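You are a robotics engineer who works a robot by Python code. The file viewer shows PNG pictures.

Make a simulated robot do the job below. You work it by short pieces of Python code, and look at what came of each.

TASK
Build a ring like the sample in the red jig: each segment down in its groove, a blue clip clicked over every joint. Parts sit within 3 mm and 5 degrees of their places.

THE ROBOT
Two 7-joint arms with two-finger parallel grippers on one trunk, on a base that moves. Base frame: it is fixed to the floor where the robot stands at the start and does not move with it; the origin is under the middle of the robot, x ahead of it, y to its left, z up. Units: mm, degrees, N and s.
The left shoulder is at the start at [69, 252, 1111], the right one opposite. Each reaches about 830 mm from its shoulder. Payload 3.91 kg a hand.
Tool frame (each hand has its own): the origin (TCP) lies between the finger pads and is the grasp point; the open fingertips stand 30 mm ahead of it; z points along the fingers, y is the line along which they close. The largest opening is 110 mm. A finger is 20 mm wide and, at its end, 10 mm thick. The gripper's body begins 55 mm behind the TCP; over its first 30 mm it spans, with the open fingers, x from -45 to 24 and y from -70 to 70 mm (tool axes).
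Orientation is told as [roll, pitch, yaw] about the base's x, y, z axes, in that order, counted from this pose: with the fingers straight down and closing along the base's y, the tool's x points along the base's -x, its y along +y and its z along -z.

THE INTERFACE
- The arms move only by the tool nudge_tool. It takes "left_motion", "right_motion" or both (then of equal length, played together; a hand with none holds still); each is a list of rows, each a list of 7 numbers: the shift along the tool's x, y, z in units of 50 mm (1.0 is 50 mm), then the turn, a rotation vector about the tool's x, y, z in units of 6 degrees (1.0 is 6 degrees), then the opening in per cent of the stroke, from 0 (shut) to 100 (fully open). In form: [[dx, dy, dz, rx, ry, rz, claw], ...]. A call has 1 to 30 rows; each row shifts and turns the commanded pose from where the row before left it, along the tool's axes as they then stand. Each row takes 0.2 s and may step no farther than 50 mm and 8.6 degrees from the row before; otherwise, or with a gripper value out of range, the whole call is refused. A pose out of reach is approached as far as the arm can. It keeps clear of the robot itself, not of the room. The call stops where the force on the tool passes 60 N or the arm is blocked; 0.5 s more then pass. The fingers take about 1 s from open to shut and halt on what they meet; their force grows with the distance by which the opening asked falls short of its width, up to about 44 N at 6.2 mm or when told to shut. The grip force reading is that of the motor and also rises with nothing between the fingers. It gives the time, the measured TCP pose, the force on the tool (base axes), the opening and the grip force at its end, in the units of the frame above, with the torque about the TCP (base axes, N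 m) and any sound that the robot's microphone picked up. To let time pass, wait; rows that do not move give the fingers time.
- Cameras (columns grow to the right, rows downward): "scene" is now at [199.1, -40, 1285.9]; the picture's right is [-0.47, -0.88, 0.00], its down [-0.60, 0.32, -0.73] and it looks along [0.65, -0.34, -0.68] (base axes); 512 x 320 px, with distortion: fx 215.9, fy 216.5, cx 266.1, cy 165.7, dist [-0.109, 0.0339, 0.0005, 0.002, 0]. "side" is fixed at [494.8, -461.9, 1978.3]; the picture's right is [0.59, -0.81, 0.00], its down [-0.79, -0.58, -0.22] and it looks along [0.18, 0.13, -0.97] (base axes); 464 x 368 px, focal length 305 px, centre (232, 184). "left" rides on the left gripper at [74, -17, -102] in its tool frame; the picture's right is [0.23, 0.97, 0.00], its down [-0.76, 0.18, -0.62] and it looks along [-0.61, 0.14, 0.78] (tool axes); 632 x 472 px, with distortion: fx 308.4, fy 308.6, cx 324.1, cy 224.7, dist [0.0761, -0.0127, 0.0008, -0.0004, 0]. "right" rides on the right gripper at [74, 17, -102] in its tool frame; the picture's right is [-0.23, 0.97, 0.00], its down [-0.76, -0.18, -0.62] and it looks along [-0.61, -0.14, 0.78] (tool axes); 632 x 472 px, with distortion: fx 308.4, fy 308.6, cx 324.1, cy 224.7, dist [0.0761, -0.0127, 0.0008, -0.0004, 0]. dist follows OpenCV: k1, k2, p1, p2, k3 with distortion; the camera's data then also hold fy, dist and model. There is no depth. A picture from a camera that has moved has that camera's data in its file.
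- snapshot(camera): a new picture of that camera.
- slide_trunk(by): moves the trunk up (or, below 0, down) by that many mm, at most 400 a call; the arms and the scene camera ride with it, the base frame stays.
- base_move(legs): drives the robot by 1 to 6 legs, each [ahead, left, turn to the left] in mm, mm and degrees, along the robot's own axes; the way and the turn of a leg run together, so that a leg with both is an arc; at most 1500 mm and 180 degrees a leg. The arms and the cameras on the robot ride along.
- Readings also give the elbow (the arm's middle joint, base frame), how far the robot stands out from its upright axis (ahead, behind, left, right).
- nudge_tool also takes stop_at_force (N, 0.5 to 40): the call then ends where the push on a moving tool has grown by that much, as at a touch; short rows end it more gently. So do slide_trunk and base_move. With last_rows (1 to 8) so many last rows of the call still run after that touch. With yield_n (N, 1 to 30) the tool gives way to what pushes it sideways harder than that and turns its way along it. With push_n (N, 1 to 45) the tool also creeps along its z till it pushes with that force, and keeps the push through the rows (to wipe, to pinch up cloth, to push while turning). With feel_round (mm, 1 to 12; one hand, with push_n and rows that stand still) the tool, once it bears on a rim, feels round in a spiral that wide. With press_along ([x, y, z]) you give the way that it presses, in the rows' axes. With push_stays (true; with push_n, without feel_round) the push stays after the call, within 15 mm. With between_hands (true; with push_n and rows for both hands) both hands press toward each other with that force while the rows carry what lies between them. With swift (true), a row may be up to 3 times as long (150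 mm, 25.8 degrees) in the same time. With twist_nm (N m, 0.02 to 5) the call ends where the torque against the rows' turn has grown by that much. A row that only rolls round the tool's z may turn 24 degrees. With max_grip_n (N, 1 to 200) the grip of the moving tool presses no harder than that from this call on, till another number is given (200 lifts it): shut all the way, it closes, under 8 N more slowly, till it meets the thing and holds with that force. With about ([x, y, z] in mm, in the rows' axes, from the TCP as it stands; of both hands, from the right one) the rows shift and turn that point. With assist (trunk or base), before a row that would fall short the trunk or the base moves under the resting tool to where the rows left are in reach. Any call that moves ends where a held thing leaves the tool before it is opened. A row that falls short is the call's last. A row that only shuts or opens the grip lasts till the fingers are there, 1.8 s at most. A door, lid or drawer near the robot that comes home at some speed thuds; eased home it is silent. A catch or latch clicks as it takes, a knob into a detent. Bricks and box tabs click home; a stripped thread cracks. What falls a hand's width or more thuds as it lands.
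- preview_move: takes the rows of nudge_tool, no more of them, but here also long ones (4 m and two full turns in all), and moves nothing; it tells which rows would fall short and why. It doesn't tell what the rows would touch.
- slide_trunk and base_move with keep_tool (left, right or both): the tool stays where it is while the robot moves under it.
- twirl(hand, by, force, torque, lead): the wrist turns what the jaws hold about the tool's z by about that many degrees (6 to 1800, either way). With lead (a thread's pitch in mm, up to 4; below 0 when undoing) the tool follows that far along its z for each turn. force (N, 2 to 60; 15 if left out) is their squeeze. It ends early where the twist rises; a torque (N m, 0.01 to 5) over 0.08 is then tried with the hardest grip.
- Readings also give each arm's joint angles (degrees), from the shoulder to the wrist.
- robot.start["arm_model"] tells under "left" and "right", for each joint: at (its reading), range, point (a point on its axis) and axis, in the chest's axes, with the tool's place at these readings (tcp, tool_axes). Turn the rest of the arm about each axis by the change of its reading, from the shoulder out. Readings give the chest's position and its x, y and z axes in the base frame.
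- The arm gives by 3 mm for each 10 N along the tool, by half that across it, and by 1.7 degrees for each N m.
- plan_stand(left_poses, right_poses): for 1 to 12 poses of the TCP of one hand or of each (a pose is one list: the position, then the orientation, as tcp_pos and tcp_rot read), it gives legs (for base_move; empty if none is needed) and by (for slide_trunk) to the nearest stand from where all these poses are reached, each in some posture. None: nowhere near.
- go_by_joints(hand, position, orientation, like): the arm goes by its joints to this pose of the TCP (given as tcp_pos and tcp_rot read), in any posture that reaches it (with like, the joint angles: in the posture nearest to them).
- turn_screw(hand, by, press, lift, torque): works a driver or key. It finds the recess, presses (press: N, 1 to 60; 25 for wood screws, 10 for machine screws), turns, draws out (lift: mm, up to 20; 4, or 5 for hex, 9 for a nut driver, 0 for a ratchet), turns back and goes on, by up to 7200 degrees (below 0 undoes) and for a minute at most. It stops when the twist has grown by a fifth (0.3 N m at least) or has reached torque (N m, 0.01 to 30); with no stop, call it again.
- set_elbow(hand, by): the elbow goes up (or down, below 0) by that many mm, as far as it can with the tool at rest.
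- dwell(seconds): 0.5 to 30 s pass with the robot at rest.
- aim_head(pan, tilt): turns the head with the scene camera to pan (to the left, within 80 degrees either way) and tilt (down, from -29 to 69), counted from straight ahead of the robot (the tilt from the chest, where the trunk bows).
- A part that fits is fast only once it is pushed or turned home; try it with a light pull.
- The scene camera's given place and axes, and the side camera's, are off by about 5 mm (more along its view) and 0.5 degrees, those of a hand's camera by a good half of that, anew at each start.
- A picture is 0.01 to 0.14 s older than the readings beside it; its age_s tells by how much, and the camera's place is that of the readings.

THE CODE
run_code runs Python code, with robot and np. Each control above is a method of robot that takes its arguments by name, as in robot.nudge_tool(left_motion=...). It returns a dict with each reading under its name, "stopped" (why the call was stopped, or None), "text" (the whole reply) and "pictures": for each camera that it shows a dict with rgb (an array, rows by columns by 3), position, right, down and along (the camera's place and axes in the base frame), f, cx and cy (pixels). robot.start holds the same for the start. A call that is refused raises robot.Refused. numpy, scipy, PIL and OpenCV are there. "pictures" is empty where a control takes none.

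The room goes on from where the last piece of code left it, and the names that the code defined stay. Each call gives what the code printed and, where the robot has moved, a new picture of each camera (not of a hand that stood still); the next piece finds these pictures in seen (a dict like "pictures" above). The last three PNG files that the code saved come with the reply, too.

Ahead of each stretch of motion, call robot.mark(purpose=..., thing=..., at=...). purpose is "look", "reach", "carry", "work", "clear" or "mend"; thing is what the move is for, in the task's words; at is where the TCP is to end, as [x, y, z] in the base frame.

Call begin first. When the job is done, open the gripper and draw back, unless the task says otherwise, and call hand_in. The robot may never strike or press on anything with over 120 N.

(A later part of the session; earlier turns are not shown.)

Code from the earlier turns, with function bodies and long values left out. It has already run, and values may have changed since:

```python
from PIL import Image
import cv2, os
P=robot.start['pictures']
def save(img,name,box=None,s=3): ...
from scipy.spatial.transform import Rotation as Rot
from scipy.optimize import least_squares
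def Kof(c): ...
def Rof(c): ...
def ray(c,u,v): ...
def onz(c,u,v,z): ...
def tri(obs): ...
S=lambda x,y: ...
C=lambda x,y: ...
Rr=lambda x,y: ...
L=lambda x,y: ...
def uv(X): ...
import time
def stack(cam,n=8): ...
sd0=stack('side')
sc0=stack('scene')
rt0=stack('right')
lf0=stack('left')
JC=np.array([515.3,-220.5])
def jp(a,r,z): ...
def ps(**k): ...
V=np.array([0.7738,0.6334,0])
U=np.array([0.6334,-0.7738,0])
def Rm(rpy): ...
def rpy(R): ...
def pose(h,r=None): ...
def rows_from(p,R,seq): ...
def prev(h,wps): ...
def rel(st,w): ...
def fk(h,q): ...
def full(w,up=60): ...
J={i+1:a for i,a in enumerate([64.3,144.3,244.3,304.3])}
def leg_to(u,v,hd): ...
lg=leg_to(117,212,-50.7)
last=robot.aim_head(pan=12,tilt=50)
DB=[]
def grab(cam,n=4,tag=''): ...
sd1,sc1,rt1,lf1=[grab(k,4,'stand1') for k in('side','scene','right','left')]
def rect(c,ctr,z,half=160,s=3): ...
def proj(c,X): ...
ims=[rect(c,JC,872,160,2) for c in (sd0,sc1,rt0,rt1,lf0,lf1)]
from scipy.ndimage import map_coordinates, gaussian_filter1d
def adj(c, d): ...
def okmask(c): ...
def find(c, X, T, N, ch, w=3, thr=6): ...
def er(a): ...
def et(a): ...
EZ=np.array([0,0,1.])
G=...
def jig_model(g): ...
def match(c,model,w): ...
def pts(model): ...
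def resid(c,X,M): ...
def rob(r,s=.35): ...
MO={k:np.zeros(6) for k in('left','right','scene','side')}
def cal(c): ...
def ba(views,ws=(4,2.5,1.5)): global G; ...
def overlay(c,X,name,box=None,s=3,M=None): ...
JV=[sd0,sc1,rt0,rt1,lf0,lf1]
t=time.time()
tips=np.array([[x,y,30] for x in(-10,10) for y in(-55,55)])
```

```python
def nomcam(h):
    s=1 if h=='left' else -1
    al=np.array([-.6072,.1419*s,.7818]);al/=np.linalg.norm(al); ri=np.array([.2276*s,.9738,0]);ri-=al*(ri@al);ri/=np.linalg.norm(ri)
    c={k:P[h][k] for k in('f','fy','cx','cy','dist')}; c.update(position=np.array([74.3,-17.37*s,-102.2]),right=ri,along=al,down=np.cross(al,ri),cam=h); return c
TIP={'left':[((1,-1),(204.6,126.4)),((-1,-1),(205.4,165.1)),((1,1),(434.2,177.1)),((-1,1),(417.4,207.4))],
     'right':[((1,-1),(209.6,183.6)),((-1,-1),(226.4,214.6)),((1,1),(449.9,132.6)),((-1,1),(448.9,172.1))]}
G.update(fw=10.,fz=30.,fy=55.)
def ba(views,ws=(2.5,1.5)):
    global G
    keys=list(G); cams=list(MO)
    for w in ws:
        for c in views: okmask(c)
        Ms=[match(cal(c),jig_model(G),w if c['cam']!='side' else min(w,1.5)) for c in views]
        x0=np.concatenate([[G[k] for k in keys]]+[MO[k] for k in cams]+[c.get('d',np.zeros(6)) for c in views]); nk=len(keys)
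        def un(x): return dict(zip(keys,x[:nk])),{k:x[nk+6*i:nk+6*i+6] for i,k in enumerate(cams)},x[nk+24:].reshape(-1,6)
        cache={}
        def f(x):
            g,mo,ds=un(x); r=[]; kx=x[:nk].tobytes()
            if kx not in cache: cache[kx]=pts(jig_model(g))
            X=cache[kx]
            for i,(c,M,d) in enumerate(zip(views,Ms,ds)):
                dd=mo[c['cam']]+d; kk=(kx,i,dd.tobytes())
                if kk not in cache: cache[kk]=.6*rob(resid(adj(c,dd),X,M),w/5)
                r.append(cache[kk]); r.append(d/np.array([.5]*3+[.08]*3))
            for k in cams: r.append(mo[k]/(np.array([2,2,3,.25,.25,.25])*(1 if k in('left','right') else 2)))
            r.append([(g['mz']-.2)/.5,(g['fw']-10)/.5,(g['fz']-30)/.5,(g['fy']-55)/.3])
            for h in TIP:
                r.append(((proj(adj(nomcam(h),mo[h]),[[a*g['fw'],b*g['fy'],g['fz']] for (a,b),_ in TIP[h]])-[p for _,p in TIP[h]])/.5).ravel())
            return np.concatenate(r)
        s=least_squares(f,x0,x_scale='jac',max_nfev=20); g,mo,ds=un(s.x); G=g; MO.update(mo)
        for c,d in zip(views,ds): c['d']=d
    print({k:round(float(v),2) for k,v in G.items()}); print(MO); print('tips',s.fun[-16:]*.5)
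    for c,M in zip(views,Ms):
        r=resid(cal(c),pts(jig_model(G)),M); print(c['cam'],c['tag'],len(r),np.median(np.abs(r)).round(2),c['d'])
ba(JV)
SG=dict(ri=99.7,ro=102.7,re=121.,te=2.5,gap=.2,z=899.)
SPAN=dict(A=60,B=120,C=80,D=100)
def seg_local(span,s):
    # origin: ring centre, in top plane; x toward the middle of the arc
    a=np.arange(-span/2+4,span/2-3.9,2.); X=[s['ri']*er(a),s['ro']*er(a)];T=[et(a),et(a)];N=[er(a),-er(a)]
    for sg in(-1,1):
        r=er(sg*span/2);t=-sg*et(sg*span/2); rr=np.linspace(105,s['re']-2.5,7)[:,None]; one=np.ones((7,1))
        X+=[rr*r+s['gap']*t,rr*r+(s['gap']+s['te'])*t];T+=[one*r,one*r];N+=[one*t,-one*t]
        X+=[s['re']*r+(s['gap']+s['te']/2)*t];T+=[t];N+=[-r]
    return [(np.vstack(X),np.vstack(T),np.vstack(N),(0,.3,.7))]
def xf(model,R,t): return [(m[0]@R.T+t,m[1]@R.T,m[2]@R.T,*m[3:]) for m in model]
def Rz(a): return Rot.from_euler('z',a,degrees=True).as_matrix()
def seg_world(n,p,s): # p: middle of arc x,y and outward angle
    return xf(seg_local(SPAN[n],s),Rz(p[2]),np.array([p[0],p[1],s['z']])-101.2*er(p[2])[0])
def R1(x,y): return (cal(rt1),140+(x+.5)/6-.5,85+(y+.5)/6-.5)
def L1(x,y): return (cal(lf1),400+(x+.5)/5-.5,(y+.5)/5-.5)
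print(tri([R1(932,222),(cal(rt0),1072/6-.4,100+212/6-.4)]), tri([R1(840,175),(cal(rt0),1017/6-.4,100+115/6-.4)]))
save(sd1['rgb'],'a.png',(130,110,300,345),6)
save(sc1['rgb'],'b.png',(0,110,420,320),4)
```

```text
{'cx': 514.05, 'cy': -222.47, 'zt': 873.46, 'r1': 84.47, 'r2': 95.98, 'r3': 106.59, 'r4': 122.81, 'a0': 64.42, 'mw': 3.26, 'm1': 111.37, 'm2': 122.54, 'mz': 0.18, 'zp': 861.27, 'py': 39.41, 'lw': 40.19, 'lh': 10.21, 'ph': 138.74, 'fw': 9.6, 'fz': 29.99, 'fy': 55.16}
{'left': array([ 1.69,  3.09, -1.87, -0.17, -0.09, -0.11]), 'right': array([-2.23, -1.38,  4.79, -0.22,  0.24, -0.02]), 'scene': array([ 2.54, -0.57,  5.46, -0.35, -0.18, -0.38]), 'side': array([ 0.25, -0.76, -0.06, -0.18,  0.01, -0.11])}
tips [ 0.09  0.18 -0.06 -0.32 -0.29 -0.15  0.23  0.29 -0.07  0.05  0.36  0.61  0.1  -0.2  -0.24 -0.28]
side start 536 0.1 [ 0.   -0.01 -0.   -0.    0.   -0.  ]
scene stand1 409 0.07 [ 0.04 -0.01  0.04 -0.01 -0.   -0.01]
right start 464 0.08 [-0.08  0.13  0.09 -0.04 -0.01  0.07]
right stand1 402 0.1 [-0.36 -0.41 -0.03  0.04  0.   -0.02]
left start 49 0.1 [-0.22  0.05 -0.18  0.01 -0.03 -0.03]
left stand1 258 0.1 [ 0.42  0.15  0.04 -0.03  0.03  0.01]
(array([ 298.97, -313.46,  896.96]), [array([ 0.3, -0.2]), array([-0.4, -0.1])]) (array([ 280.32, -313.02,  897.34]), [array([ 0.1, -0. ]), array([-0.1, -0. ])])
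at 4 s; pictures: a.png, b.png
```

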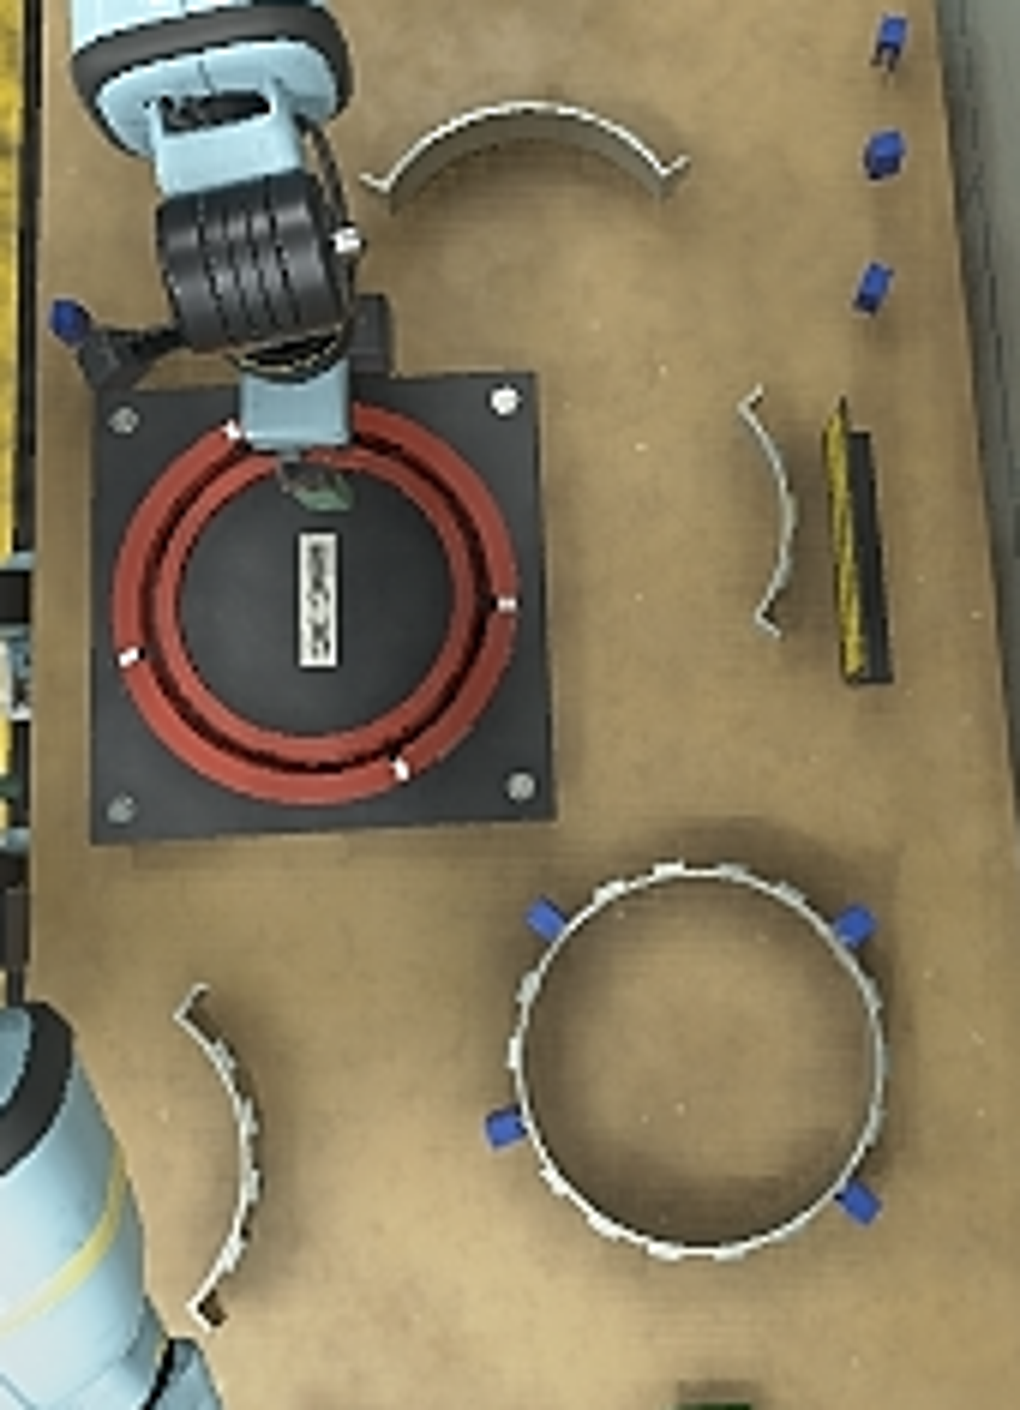

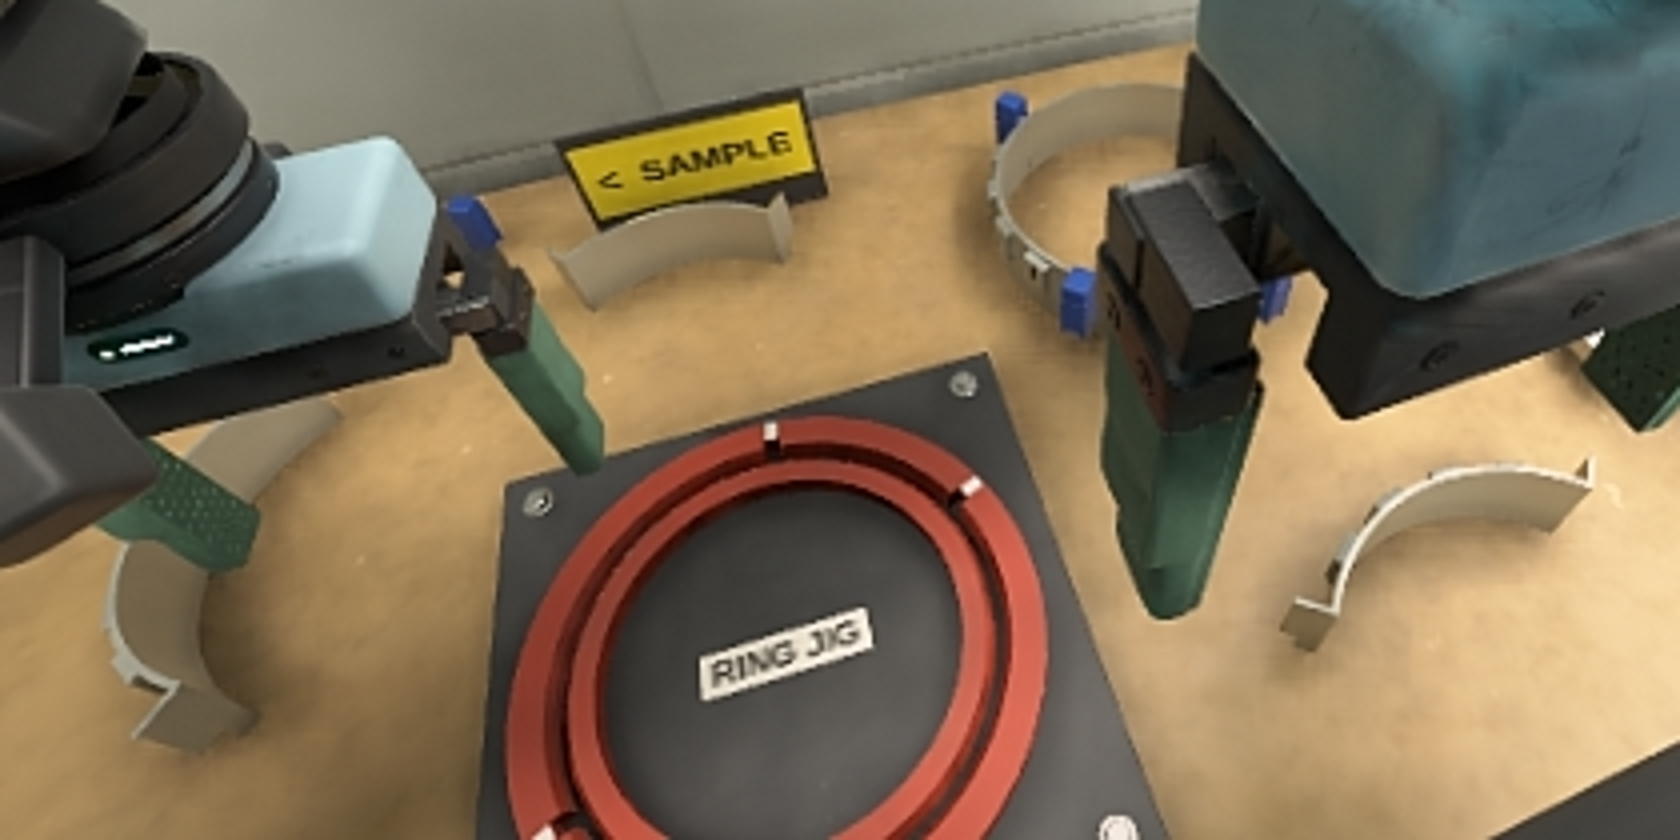

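```python
def init_seg(n,p1,p2,pm):
    a,b,m=[onz(*q,897.2)[:2] for q in(p1,p2,pm)]; d=b-a; nn=np.array([-d[1],d[0]])/np.linalg.norm(d)
    if nn@(m-a)<0: nn=-nn
    mid=(a+b)/2+nn*101.2*(1-np.cos(np.radians(SPAN[n]/2))); print(n,'chord',np.linalg.norm(d),2*101.2*np.sin(np.radians(SPAN[n]/2)))
    return np.array([*mid,np.degrees(np.arctan2(nn[1],nn[0]))])
S0=lambda x,y:(cal(sd0),130+(x+.5)/8-.5,100+(y+.5)/8-.5)
SP=dict(A=init_seg('A',S0(268,183),S0(268,380),S0(295,280)),B=init_seg('B',S0(512,330),S0(886,313),S0(705,218)),
        C=init_seg('C',S0(990,622),S0(1012,905),S0(1050,760)),D=init_seg('D',R1(845,175),R1(100,392),R1(560,450)))
SG['z']=897.2
def fit_segs(items,free=(),ws=(3,2,1.2)):
    for w in ws:
        Ms=[[match(cal(c),seg_world(n,SP[n],SG),w if c['cam'] in('left','right') else min(w,1.2)) for c in vs] for n,vs in items]
        cs=[[cal(c) for c in vs] for n,vs in items]
        x0=np.concatenate([SP[n] for n,_ in items]+[[SG[k] for k in free]])
        def f(x,raw=False):
            s=dict(SG);s.update(zip(free,x[3*len(items):])); r=[]
            for i,(n,vs) in enumerate(items):
                X=pts(seg_world(n,x[3*i:3*i+3],s))
                for c,M in zip(cs[i],Ms[i]):
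                    e=resid(c,X,M); r.append(e if raw else (rob(e,w/3) if c['cam'] in('left','right') else .3*rob(e,1.)))
            return r if raw else np.concatenate(r)
        s=least_squares(f,x0,x_scale='jac')
        for i,(n,_) in enumerate(items): SP[n]=s.x[3*i:3*i+3]
        SG.update(zip(free,s.x[3*len(items):]))
    print({n:SP[n] for n,_ in items},{k:round(float(v),2) for k,v in SG.items()},[(len(e),round(float(np.median(np.abs(e))),2)) for e in f(s.x,True) if len(e)])
print(SP)
fit_segs([('A',[sd0,lf1]),('B',[sd0,lf1]),('C',[sd0]),('D',[sd1,rt1,sc1])],('ri','ro','re','te','z','gap'))
overlay(cal(rt1),pts(seg_world('D',SP['D'],SG)),'a.png',(140,85,310,185),8)
overlay(cal(lf1),np.vstack([pts(seg_world(n,SP[n],SG)) for n in 'AB']),'b.png',(400,0,632,290),5)
C1=lambda x,y:(cal(sc1),(x+.5)/4-.5,110+(y+.5)/4-.5)
S1=lambda x,y:(cal(sd1),130+(x+.5)/6-.5,110+(y+.5)/6-.5)
print('sign top',tri([C1(555,141),S1(843,398)]))
print('sign bottom',uv(onz(*C1(828,195),853)),uv(onz(*S1(843,682),853)))
def vert(c,u,v,xy):
    r=ray(c,u,v);o=c['position']; t=((np.array(xy[:2])-o[:2])@r[:2])/(r[:2]@r[:2]); return o+t*r
a=onz(*L1(470,820),SG['z']); print('B end top',a,'bottom',vert(*L1(366,707),a))
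b=onz(*L1(584,740),SG['z']); print('B ear top',b,'bottom',vert(*L1(488,660),b), 'foot',onz(*L1(412,668),853))
a=onz(*R1(836,174),SG['z']); print('D end top',a,'bottom',vert(*R1(862,86),a))
b=onz(*R1(937,215),SG['z']); print('D ear top',b,'bottom',vert(*R1(948,152),b), 'foot',onz(*R1(910,106),853))
Q0=lambda x,y:(cal(rt0),(x+.5)/6-.5,100+(y+.5)/6-.5)
for p,q in [((274,575),(1262,958)),((357,592),(1318,983)),((362,659),(1277,1029)),((282,641),(1225,1003)),((408,470),(1257,853))]:
    print('sample clip',tri([Q0(*p),R1(*q)]))
for p,q in [((274,575),(762,985)),((357,592),(816,958)),((362,659),(853,1001)),((282,641),(805,1028)),((408,470),(782,875))]:
    print('sample clip b',tri([Q0(*p),R1(*q)]))
```

```text
A chord 98.8961446051213 101.19999999999999
B chord 175.64188034186543 175.28354172597037
C chord 129.85541691374468 130.10021220055555
D chord 155.51718284230395 155.04739528728115
{'A': array([701.36,  -5.14, -50.8 ]), 'B': array([ 836.12, -138.61,   39.11]), 'C': array([ 724.62, -424.53,  -50.22]), 'D': array([ 248.01, -391.86,  -47.62])}
{'A': array([701.41,  -4.33, -50.68]), 'B': array([ 834.4 , -140.08,   39.33]), 'C': array([ 723.07, -422.54,  -50.48]), 'D': array([ 247.22, -390.49,  -47.85])} {'ri': 99.77, 'ro': 102.96, 're': 119.4, 'te': 2.5, 'gap': 0.48, 'z': 899.14} [(83, 0.37), (27, 0.07), (144, 0.27), (63, 0.08), (104, 0.3), (110, 0.3), (124, 0.06), (124, 0.32)]
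sign top (array([ 785.26, -413.92,  948.11]), [array([-0.3,  0. ]), array([0. , 0.2])])
sign bottom [816.62 187.79 853.  ] [816.88 190.79 853.  ]
B end top [ 741.   -105.33  899.14] bottom [ 741.06 -105.67  851.24]
B ear top [737.65 -85.94 899.14] bottom [737.85 -86.62 863.57] foot [737.59 -96.21 853.  ]
D end top [ 279.49 -312.58  899.14] bottom [ 279.37 -312.59  848.77]
D ear top [ 298.91 -311.34  899.14] bottom [ 298.87 -311.35  865.28] foot [ 289.37 -310.52  853.  ]
sample clip (array([ 245.42, -184.21, 1212.3 ]), [array([ 12.2, 192.3]), array([-486.5, -562.8])])
sample clip (array([ 235.48, -163.56, 1233.61]), [array([-34.3, 325.5]), array([-526.1, -512. ])])
sample clip (array([ 250.57, -190.73, 1205.94]), [array([  8.2, 162.2]), array([-295.1, -343.3])])
sample clip (array([ 260.76, -214.41, 1182.79]), [array([ 25.8, 115.7]), array([-136.1, -127.2])])
sample clip (array([ 249.85, -192.54, 1198.12]), [array([ 13.5, 160.6]), array([-249. , -285.2])])
sample clip b (array([ 333.02, -501.61,  909.08]), [array([-0.8, -0. ]), array([ 0.4, -0.3])])
sample clip b (array([ 342.14, -492.32,  905.13]), [array([0.4, 0. ]), array([-0.2,  0.1])])
sample clip b (array([ 353.61, -495.13,  912.65]), [array([0.6, 0. ]), array([-0.3,  0.2])])
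sample clip b (array([ 347.1 , -510.47,  910.24]), [array([-0.2, -0. ]), array([ 0.1, -0.1])])
sample clip b (array([ 332.21, -500.52,  868.43]), [array([-1. , -0.1]), array([ 0.5, -0.4])])
at 4 s; pictures: a.png, b.png
```

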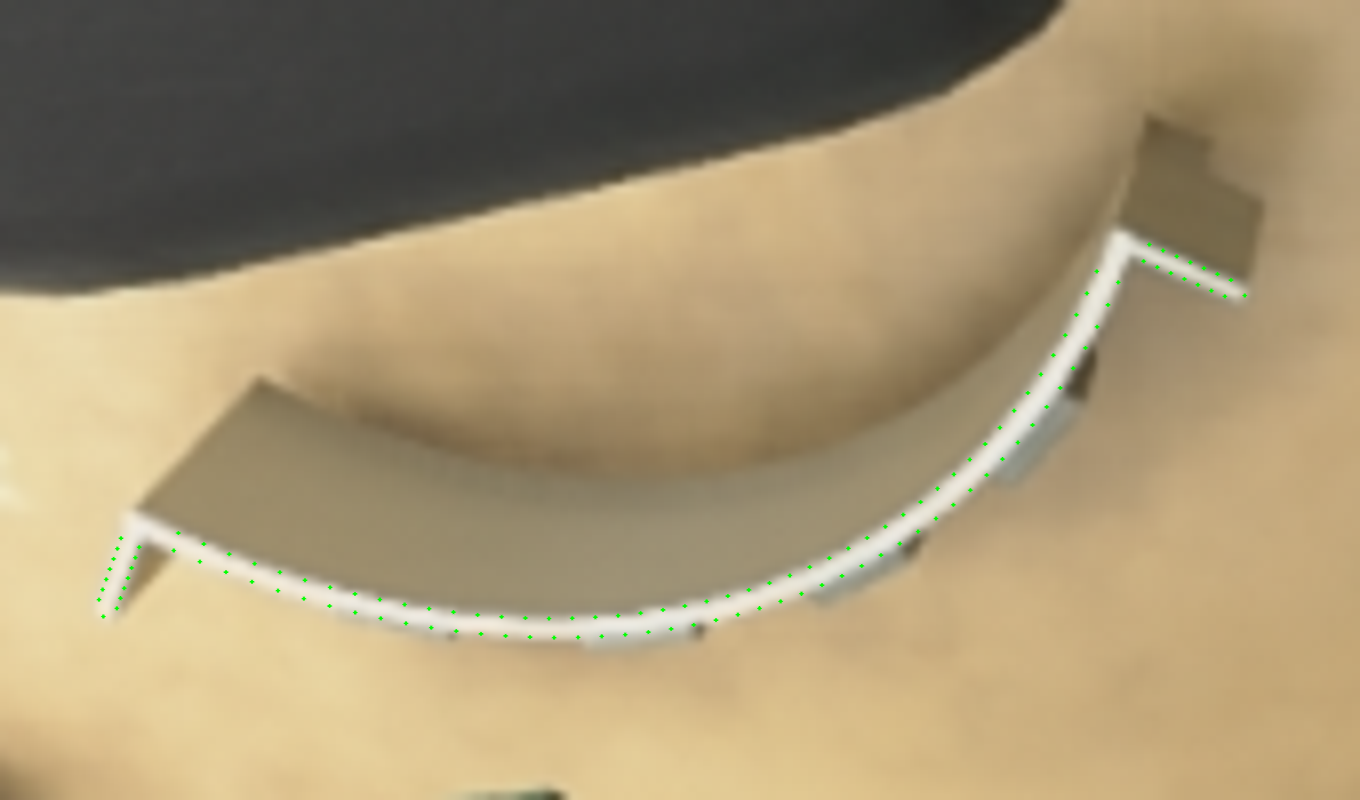

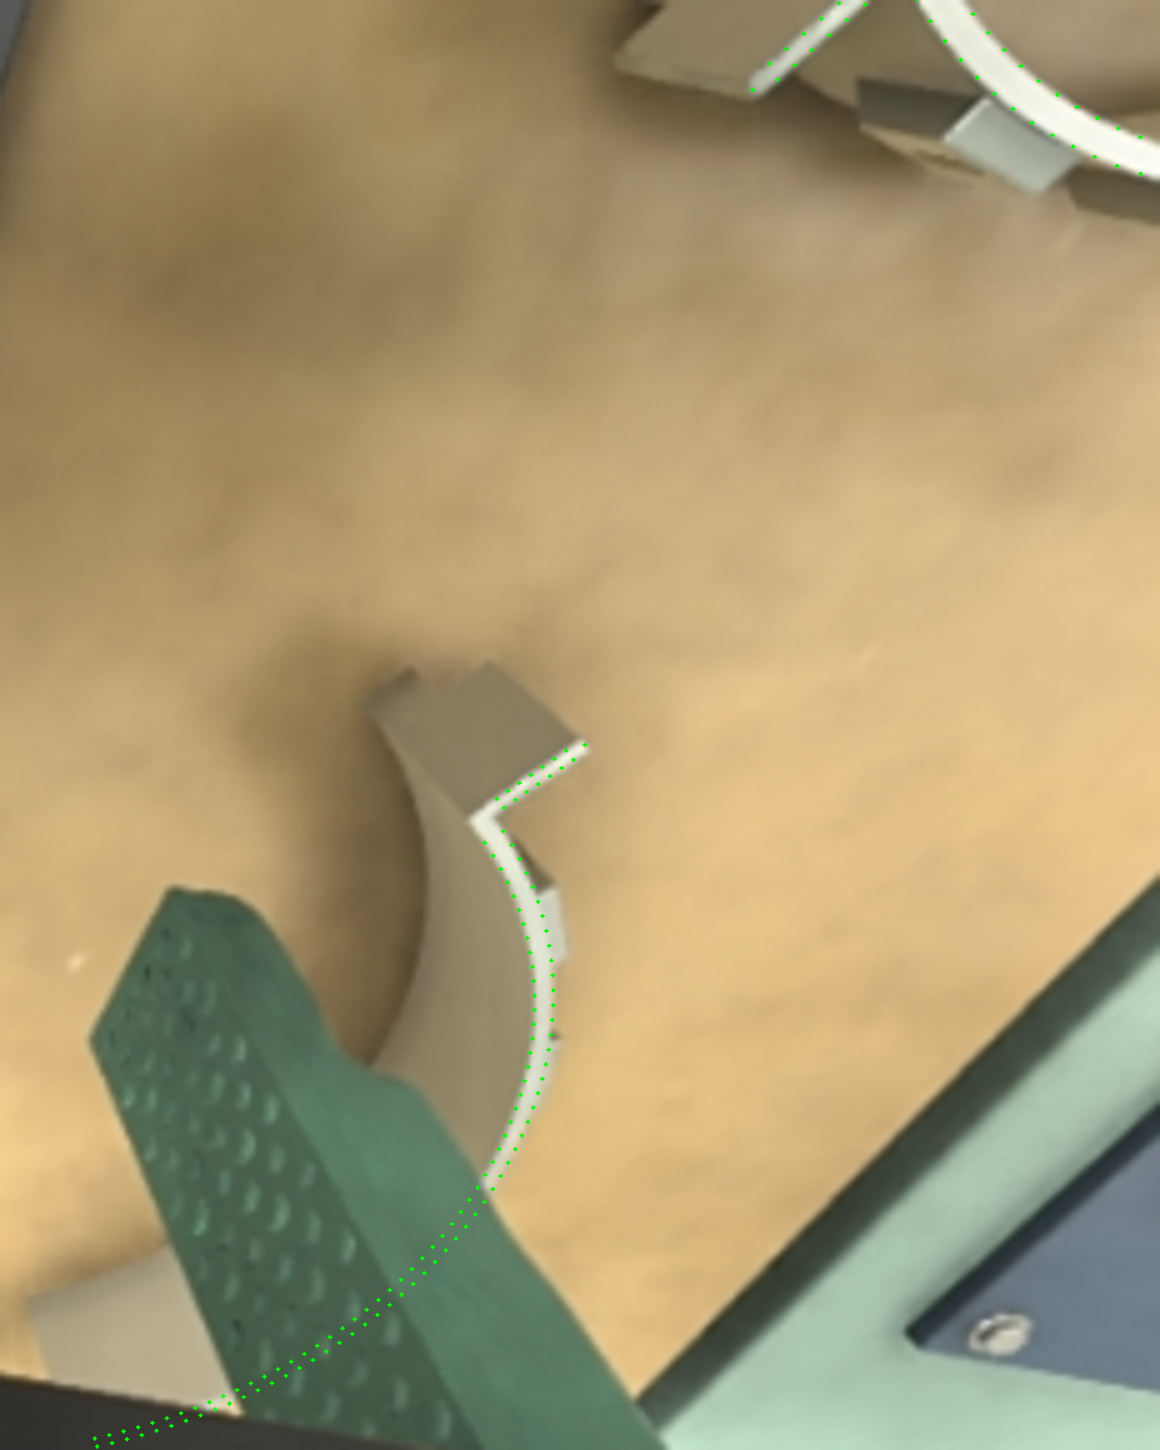

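```python
from scipy.interpolate import PchipInterpolator
from scipy.spatial.transform import Slerp
def fkw(h,r=None):
    r=r or last; _,p,R=fk(h,r[h+'_joint angles']); A=np.array(r['chest axes']).T
    return np.array(r['chest position'])+A@p,A@R
def show(h,r=None):
    r=r or last
    print('t',r['time_s'],'pos',r[h+'_tcp_pos'],'rot',r[h+'_tcp_rot'],'F',r[h+'_contact_force'],'T',r[h+'_ft_torque'],'w',r[h+'_width'],'grip',r[h+'_grip_force'],'stopped',r['stopped'])
    print('   q',r[h+'_joint angles'],'elbow',r[h+'_elbow'],'chest',r['chest position'])
    known=('time_s','left_','right_','trunk travel','robot x','stands out','chest ','head pan')
    for l in r['text'].split('\n'):
        if not l.startswith(known) or 'mean' in l: print('   >>',l)
CMD={h:pose(h) for h in('left','right')}; GR={'left':110.,'right':110.}
def plan(h,wps,R1_=None,g=None,yawby=None,step=38,rstep=7.6,rwin=(0,1),gwin=(0,1),rad=25,start=None):
    p0,Ra=start or CMD[h]; W=[p0]+[np.array(w,float) for w in wps]
    # polyline with rounded corners
    Pn=[W[0]]
    for i in range(1,len(W)-1):
        a,b,c=W[i-1],W[i],W[i+1]; la,lc=np.linalg.norm(a-b),np.linalg.norm(c-b)
        A=b+(a-b)/la*min(rad,la/2);Cc=b+(c-b)/lc*min(rad,lc/2)
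        Pn+=[(1-t)**2*A+2*t*(1-t)*b+t*t*Cc for t in np.linspace(0,1,9)]
    Pn.append(W[-1]);Pn=np.array(Pn); s=np.r_[0,np.cumsum(np.linalg.norm(np.diff(Pn,axis=0),axis=1)+1e-9)]; Ltot=s[-1]
    Rb=Ra if R1_ is None else R1_
    e0,e1=rpy(Ra),rpy(Rb); de=(e1-e0+180)%360-180
    if yawby is not None: de[2]+=360*round((yawby-de[2])/360)
    f=np.linspace(0,1,401); fr=np.clip((f-rwin[0])/(rwin[1]-rwin[0]),0,1)
    cost=np.r_[0,np.cumsum(np.maximum(np.diff(f)*Ltot/step,np.diff(fr)*np.linalg.norm(de)/rstep)+1e-9)]
    n=max(1,int(np.ceil(cost[-1]+(1 if cost[-1]>.3 else 0)))); v=np.ones(n)
    if n>2: v[0]=v[-1]=.5
    tt=np.cumsum(v)/v.sum()*cost[-1]; ff=np.interp(tt,cost,f); seq=[]; g=GR[h] if g is None else g
    for x in ff:
        q=np.array([np.interp(x*Ltot,s,Pn[:,k]) for k in range(3)])
        seq.append((q,Rm(e0+de*np.clip((x-rwin[0])/(rwin[1]-rwin[0]),0,1)),GR[h]+(g-GR[h])*np.clip((x-gwin[0])/(gwin[1]-gwin[0]),0,1)))
    return seq
def run(h,seq,check=True,**kw):
    global last
    for i in range(0,len(seq),30):
        part=seq[i:i+30]; rows=rows_from(*CMD[h],part)
        if check:
            t=robot.preview_move(**{h+'_motion':rows})['text']
            if 'every row' not in t: raise Exception(t)
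        last=robot.nudge_tool(**{h+'_motion':rows},**kw); GR[h]=part[-1][2]
        p,R=pose(h)
        if last['stopped'] or any(k in kw for k in('push_n','yield_n')): CMD[h]=(p,R); show(h); return last
        CMD[h]=part[-1][:2]
    show(h); print('   err',p-CMD[h][0],(rpy(R)-rpy(CMD[h][1])+180)%360-180); return last
def mark(p,t,at): robot.mark(purpose=p,thing=t,at=[float(x) for x in at])
gB=np.array([*SP['B'][:2],903.])+1.5*er(SP['B'][2])[0]; yB=SP['B'][2]-90
mark('reach','120-degree segment',gB)
hv=gB-42*er(yB)[0]; hv[2]=1022
run('left',plan('left',[hv],Rm([0,0,yB]),g=70))
lf2=grab('left',3,'hoverB')
fit_segs([('B',[lf2])])
overlay(cal(lf2),pts(seg_world('B',SP['B'],SG)),'a.png',(150,0,500,280),4.5)
```

```text
t 5.8 pos [809.4, -105.8, 1023.9] rot [-0.5, 0.0, -50.7] F [-0.6, -1.0, 0.7] T [0.01, 0.01, 0.02] w 69.8 grip 0.1 stopped None
   q [141.0, 63.8, -99.8, 107.2, 102.6, -96.6, 43.6] elbow [801.8, 198.5, 1171.5] chest [272.4, 0.8, 1120.7]
   >> left joints allow a turn about the tool's z of: [210.0, -130.0]
   err [0.46 0.84 1.9 ] [-0.5  -0.   -0.03]
{'B': array([ 835.26, -137.85,   39.71])} {'ri': 99.77, 'ro': 102.96, 're': 119.4, 'te': 2.5, 'gap': 0.48, 'z': 899.14} [(128, 0.13)]
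at 6 s; pictures: scene, left, side, a.png
```

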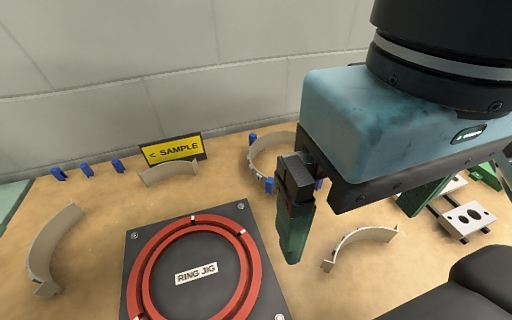

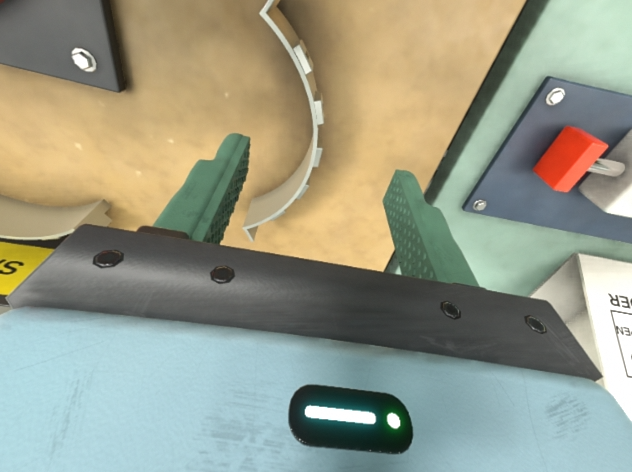

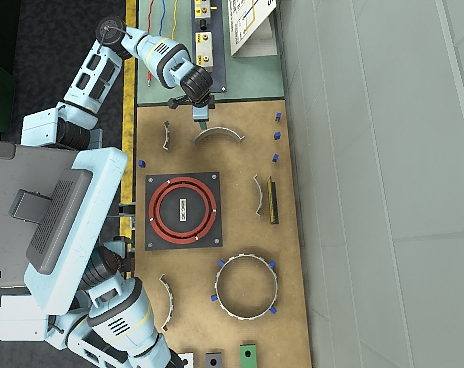

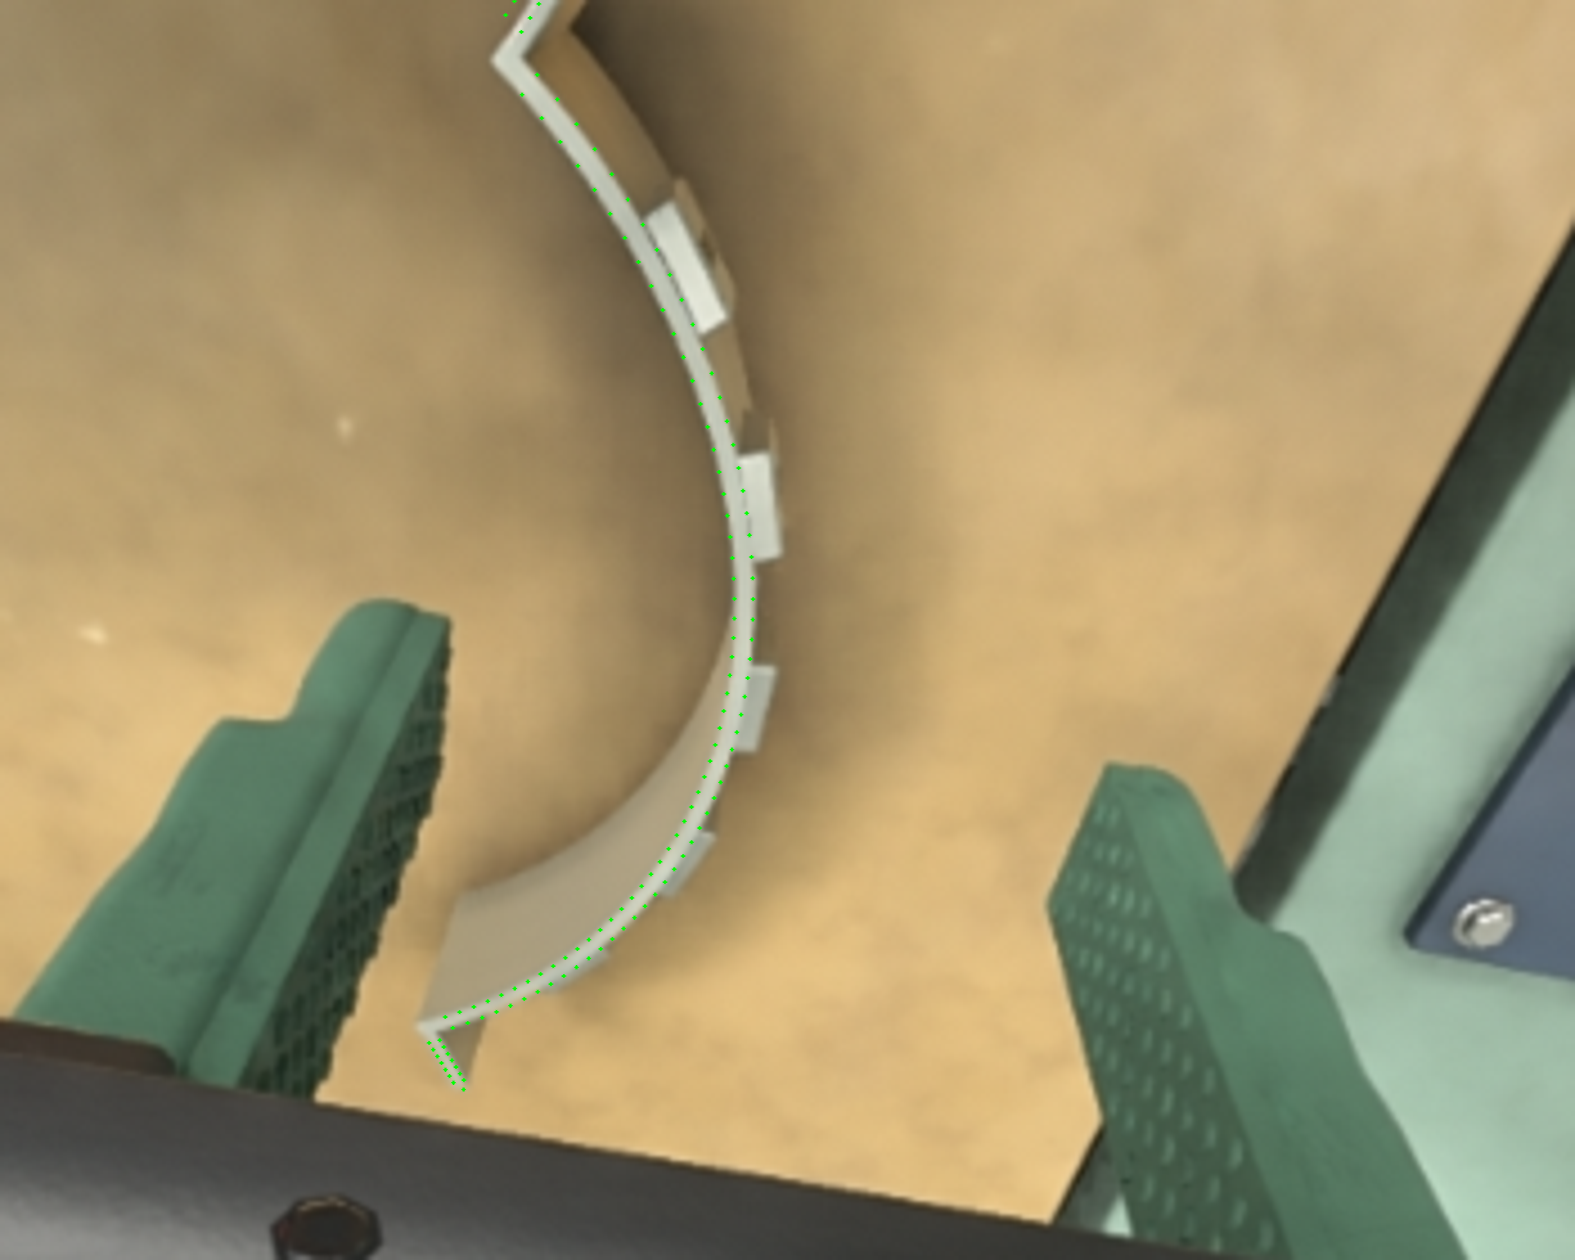

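```python
SG.update(pw=8.,pr=107.,pd=4.,pp=20.)
def seg_local(span,s):
    a=np.arange(-span/2+3,span/2-2.9,1.5); X=[s['ri']*er(a),s['ro']*er(a)];T=[et(a),et(a)];N=[er(a),-er(a)]
    for sg in(-1,1):
        r=er(sg*span/2);t=-sg*et(sg*span/2); rr=np.linspace(104.5,117,9)[:,None]; one=np.ones((9,1))
        X+=[(rr-2)*r+s['gap']*t,rr*r+(s['gap']+s['te'])*t];T+=[one*r,one*r];N+=[one*t,-one*t]
        X+=[s['re']*r+(s['gap']+s['te']/2)*t];T+=[t];N+=[-r]
    n=span//20-1
    for k in range(n):
        b=(k-(n-1)/2)*s['pp']; r=er(b);t=et(b);o=-s['pd']*EZ
        for x in(-5,-2.5,0,2.5,5): X+=[o+s['pr']*r+x*t];T+=[t];N+=[-r]
        for sg in(-1,1):
            for x in(104.4,105,105.6): X+=[o+x*r+sg*s['pw']*t];T+=[r];N+=[-sg*t]
    return [(np.vstack(X),np.vstack(T),np.vstack(N),(0,.3,.7))]
from scipy.sparse import lil_matrix
OBS=[(c,'jig') for c in JV+[lf2]]+[(lf1,'A'),(lf1,'B'),(lf2,'B'),(rt1,'D'),(sd0,'A'),(sd0,'B'),(sd1,'D'),(sc1,'D')]
def ba2(ws=(2.5,1.3),verbose=True):
    views=[]; [views.append(c) for c,_ in OBS if not any(c is v for v in views)]
    for c in views: okmask(c); c.setdefault('d',np.zeros(6))
    segs=sorted({n for _,n in OBS if n!='jig'}); gk=list(G);sk=list(SG)
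    for w in ws:
        blocks={'G':[G[k] for k in gk],'S':[SG[k] for k in sk],**{n:SP[n] for n in segs},**MO,**{id(c):c['d'] for c in views}}
        sl={};b=0
        for k,v in blocks.items(): sl[k]=np.arange(b,b+len(v));b+=len(v)
        x=np.concatenate([np.array(v,float) for v in blocks.values()]); terms=[];info=[]
        for c,n in OBS:
            hand=c['cam'] in('left','right')
            M=match(cal(c),jig_model(G) if n=='jig' else seg_world(n,SP[n],SG),w if c['cam']!='side' else min(w,1.3))
            if n=='jig': mod=lambda x:pts(jig_model(dict(zip(gk,x[sl['G']]))));mi=sl['G'];wt=.6;sg=w/4
            else: mod=lambda x,n=n:pts(seg_world(n,x[sl[n]],dict(zip(sk,x[sl['S']]))));mi=np.r_[sl[n],sl['S']];wt=.7 if hand else .25;sg=w/4 if hand else 1.
            terms.append((mod,mi,c,M,wt,sg))
        def prior(x):
            g=dict(zip(gk,x[sl['G']])); s=dict(zip(sk,x[sl['S']])); r=[x[sl[id(c)]]/np.array([.5]*3+[.08]*3) for c in views]
            r+=[x[sl[k]]/(np.array([2,2,3,.25,.25,.25])*(1 if k in('left','right') else 2)) for k in MO]
            r.append([(g['mz']-.2)/.5,(g['fw']-10)/.5,(g['fz']-30)/.5,(g['fy']-55)/.3,(s['ri']+s['ro']-g['r2']-g['r3'])/.3,(s['pp']-20)/1,(s['pd']-4)/3])
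            for h in TIP: r.append(((proj(adj(nomcam(h),x[sl[h]]),[[a*g['fw'],b*g['fy'],g['fz']] for (a,b),_ in TIP[h]])-[p for _,p in TIP[h]])/.5).ravel())
            return np.concatenate(r)
        for it in range(5):
            r0=prior(x); Jp=np.stack([(prior(x+1e-4*np.eye(b)[i])-r0)/1e-4 for i in range(b)],1); H=Jp.T@Jp+1e-4*np.eye(b); gr=Jp.T@r0; info=[]
            for mod,mi,c,M,wt,sg in terms:
                if len(M[0])==0: info.append((0,0));continue
                dd=x[sl[c['cam']]]+x[sl[id(c)]]; cc=adj(c,dd); X=mod(x); r=resid(cc,X,M)
                Jm=[(resid(cc,mod(x+1e-4*np.eye(b)[i]),M)-r)/1e-4 for i in mi]; Jc=[(resid(adj(c,dd+1e-4*np.eye(6)[i]),X,M)-r)/1e-4 for i in range(6)]
                Jj=np.stack(Jm+Jc+Jc,1); ii=np.r_[mi,sl[c['cam']],sl[id(c)]]; W=(wt/sg)**2/(1+(r/sg)**2)
                H[np.ix_(ii,ii)]+=Jj.T@(Jj*W[:,None]); gr[ii]+=Jj.T@(W*r); info.append((len(r),round(float(np.median(np.abs(r))),2)))
            x=x-np.linalg.solve(H,gr)
        G.update(zip(gk,x[sl['G']]));SG.update(zip(sk,x[sl['S']]))
        for n in segs: SP[n]=x[sl[n]]
        for k in MO: MO[k]=x[sl[k]]
        for c in views: c['d']=x[sl[id(c)]]
    sd=np.sqrt(np.diag(np.linalg.inv(H)))
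    print({k:round(float(v),2) for k,v in G.items()});print({k:round(float(v),2) for k,v in SG.items()});print(SP)
    for h in('left','right'): print(h,MO[h],'+-',sd[sl[h]])
    if verbose:
        for (c,n),i in zip(OBS,info): print(c['cam'],c['tag'],n,i,c['d'])
ba2((3,2.5,1.3))
overlay(cal(lf2),pts(seg_world('B',SP['B'],SG)),'a.png',(200,0,380,250),6)
def tool_of(c):
    cc=cal(c); n=adj(nomcam(c['cam']),MO[c['cam']]); R=Rof(cc).T@Rof(n); return cc['position']-R@n['position'],R
for c in(lf0,lf1,lf2,rt0,rt1):
    p,R=tool_of(c); print(c['tag'],p-c['tcp'],rpy(R)-rpy(c['Rt']))
p,R=fkw('left');print(p,rpy(R))
```

```text
{'cx': 514.56, 'cy': -222.54, 'zt': 872.7, 'r1': 84.6, 'r2': 96.14, 'r3': 106.76, 'r4': 123.0, 'a0': 64.44, 'mw': 3.27, 'm1': 111.55, 'm2': 122.73, 'mz': 0.18, 'zp': 860.45, 'py': 39.44, 'lw': 40.26, 'lh': 10.2, 'ph': 139.0, 'fw': 9.59, 'fz': 29.98, 'fy': 55.12}
{'ri': 99.91, 'ro': 103.11, 're': 119.73, 'te': 2.6, 'gap': 0.28, 'z': 897.25, 'pw': 8.73, 'pr': 107.47, 'pd': 4.81, 'pp': 20.04}
{'A': array([702.61,  -3.05, -50.69]), 'B': array([ 836.45, -139.65,   39.29]), 'C': array([ 723.07, -422.54,  -50.48]), 'D': array([ 247.16, -391.28,  -47.88])}
left [ 1.61  3.02 -1.8  -0.19 -0.06 -0.13] +- [0.29 0.42 0.81 0.1  0.09 0.07]
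right [-2.3  -1.42  4.97 -0.22  0.26 -0.01] +- [0.25 0.38 0.77 0.08 0.08 0.07]
side start jig (536, 0.1) [-0.02 -0.02 -0.01 -0.   -0.01  0.  ]
scene stand1 jig (408, 0.08) [ 0.04 -0.01  0.04 -0.01 -0.01 -0.01]
right start jig (460, 0.08) [-0.08  0.08  0.04 -0.03 -0.02  0.06]
right stand1 jig (404, 0.11) [-0.41 -0.52  0.17  0.04  0.01  0.  ]
left start jig (50, 0.1) [-0.07 -0.02 -0.08  0.02 -0.01 -0.01]
left stand1 jig (259, 0.1) [ 0.72  0.22  0.22 -0.02  0.05  0.01]
left hoverB jig (8, 0.07) [-0.31  0.27 -0.35 -0.02 -0.03 -0.03]
left stand1 A (46, 0.11) [ 0.72  0.22  0.22 -0.02  0.05  0.01]
left stand1 B (103, 0.09) [ 0.72  0.22  0.22 -0.02  0.05  0.01]
left hoverB B (229, 0.09) [-0.31  0.27 -0.35 -0.02 -0.03 -0.03]
right stand1 D (194, 0.09) [-0.41 -0.52  0.17  0.04  0.01  0.  ]
side start A (134, 0.36) [-0.02 -0.02 -0.01 -0.   -0.01  0.  ]
side start B (238, 0.3) [-0.02 -0.02 -0.01 -0.   -0.01  0.  ]
side stand1 D (193, 0.25) [ 0.03  0.01  0.   -0.    0.01 -0.01]
scene stand1 D (194, 0.24) [ 0.04 -0.01  0.04 -0.01 -0.01 -0.01]
start [ 0.63  0.04 -2.15] [-0.07 -0.01  0.15]
stand1 [-0.18 -0.22  1.  ] [-0.1  -0.03  0.05]
hoverB [ 0.06 -0.94  0.28] [ 0.11  0.11 -0.1 ]
start [-0.33 -0.69  1.29] [-0.01 -0.05  0.08]
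stand1 [-0.89  0.45  0.07] [0.01 0.07 0.03]
[ 808.53 -107.9  1024.03] [ -0.39   0.15 -50.82]
at 6 s; pictures: a.png
```

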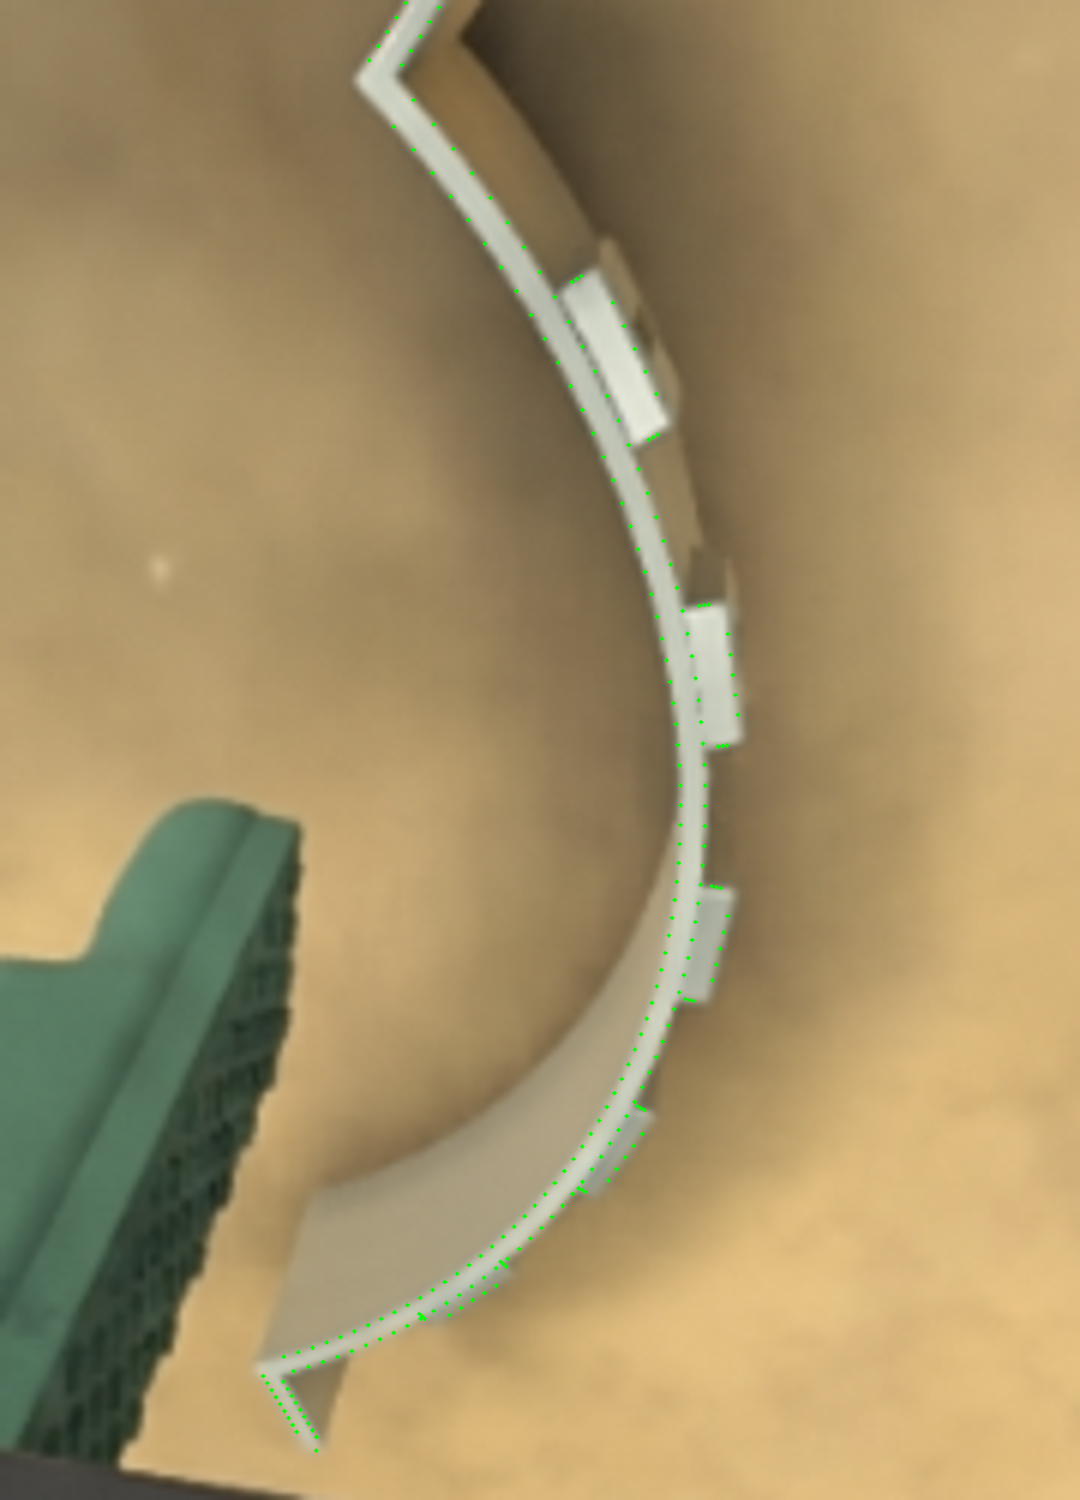

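```python
def sync(c): CMD[c['cam']]=tool_of(c)
def hold(h,g,n=1): return [(CMD[h][0],CMD[h][1],g)]*n
sync(lf2)
gB=np.array([*SP['B'][:2],SG['z']+4])+1.3*er(SP['B'][2])[0]; yB=SP['B'][2]-90
mark('reach','120-degree segment',gB)
run('left',plan('left',[gB+[0,0,62],gB],Rm([0,0,yB]),g=28,step=28,rwin=(0,.5),gwin=(0,.6)))
lf3=grab('left',3,'preB'); p,R=tool_of(lf3); print(p-gB,rpy(R))
overlay(cal(lf3),pts(seg_world('B',SP['B'],SG)),'a.png',(150,0,500,280),4.5)
assert np.linalg.norm(p-gB)<3.5
run('left',hold('left',0,1))
lf4=grab('left',3,'gripB')
overlay(cal(lf4),pts(seg_world('B',SP['B'],SG)),'b.png',(150,0,500,280),4.5)
```

```text
t 7.4 pos [836.0, -139.2, 899.4] rot [0.2, 0.0, -50.8] F [-1.0, -0.1, 0.1] T [0.01, 0.02, 0.0] w 28.0 grip 0.2 stopped None
   q [127.4, 59.2, -105.2, 100.2, 92.7, -81.6, 40.5] elbow [812.6, 168.4, 1132.1] chest [272.5, 0.8, 1121.0]
   >> left joints allow a turn about the tool's z of: [210.0, -130.0]
   err [-1.46 -0.37 -1.85] [ 0.2   0.   -0.09]
[-0.96 -1.14 -3.34] [  0.2   -0.03 -50.85]
Traceback (most recent call last):
  File "code17", line 10, in <module>
    assert np.linalg.norm(p-gB)<3.5
           ^^^^^^^^^^^^^^^^^^^^^^^^
AssertionError
at 7 s; pictures: scene, left, side, a.png
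```

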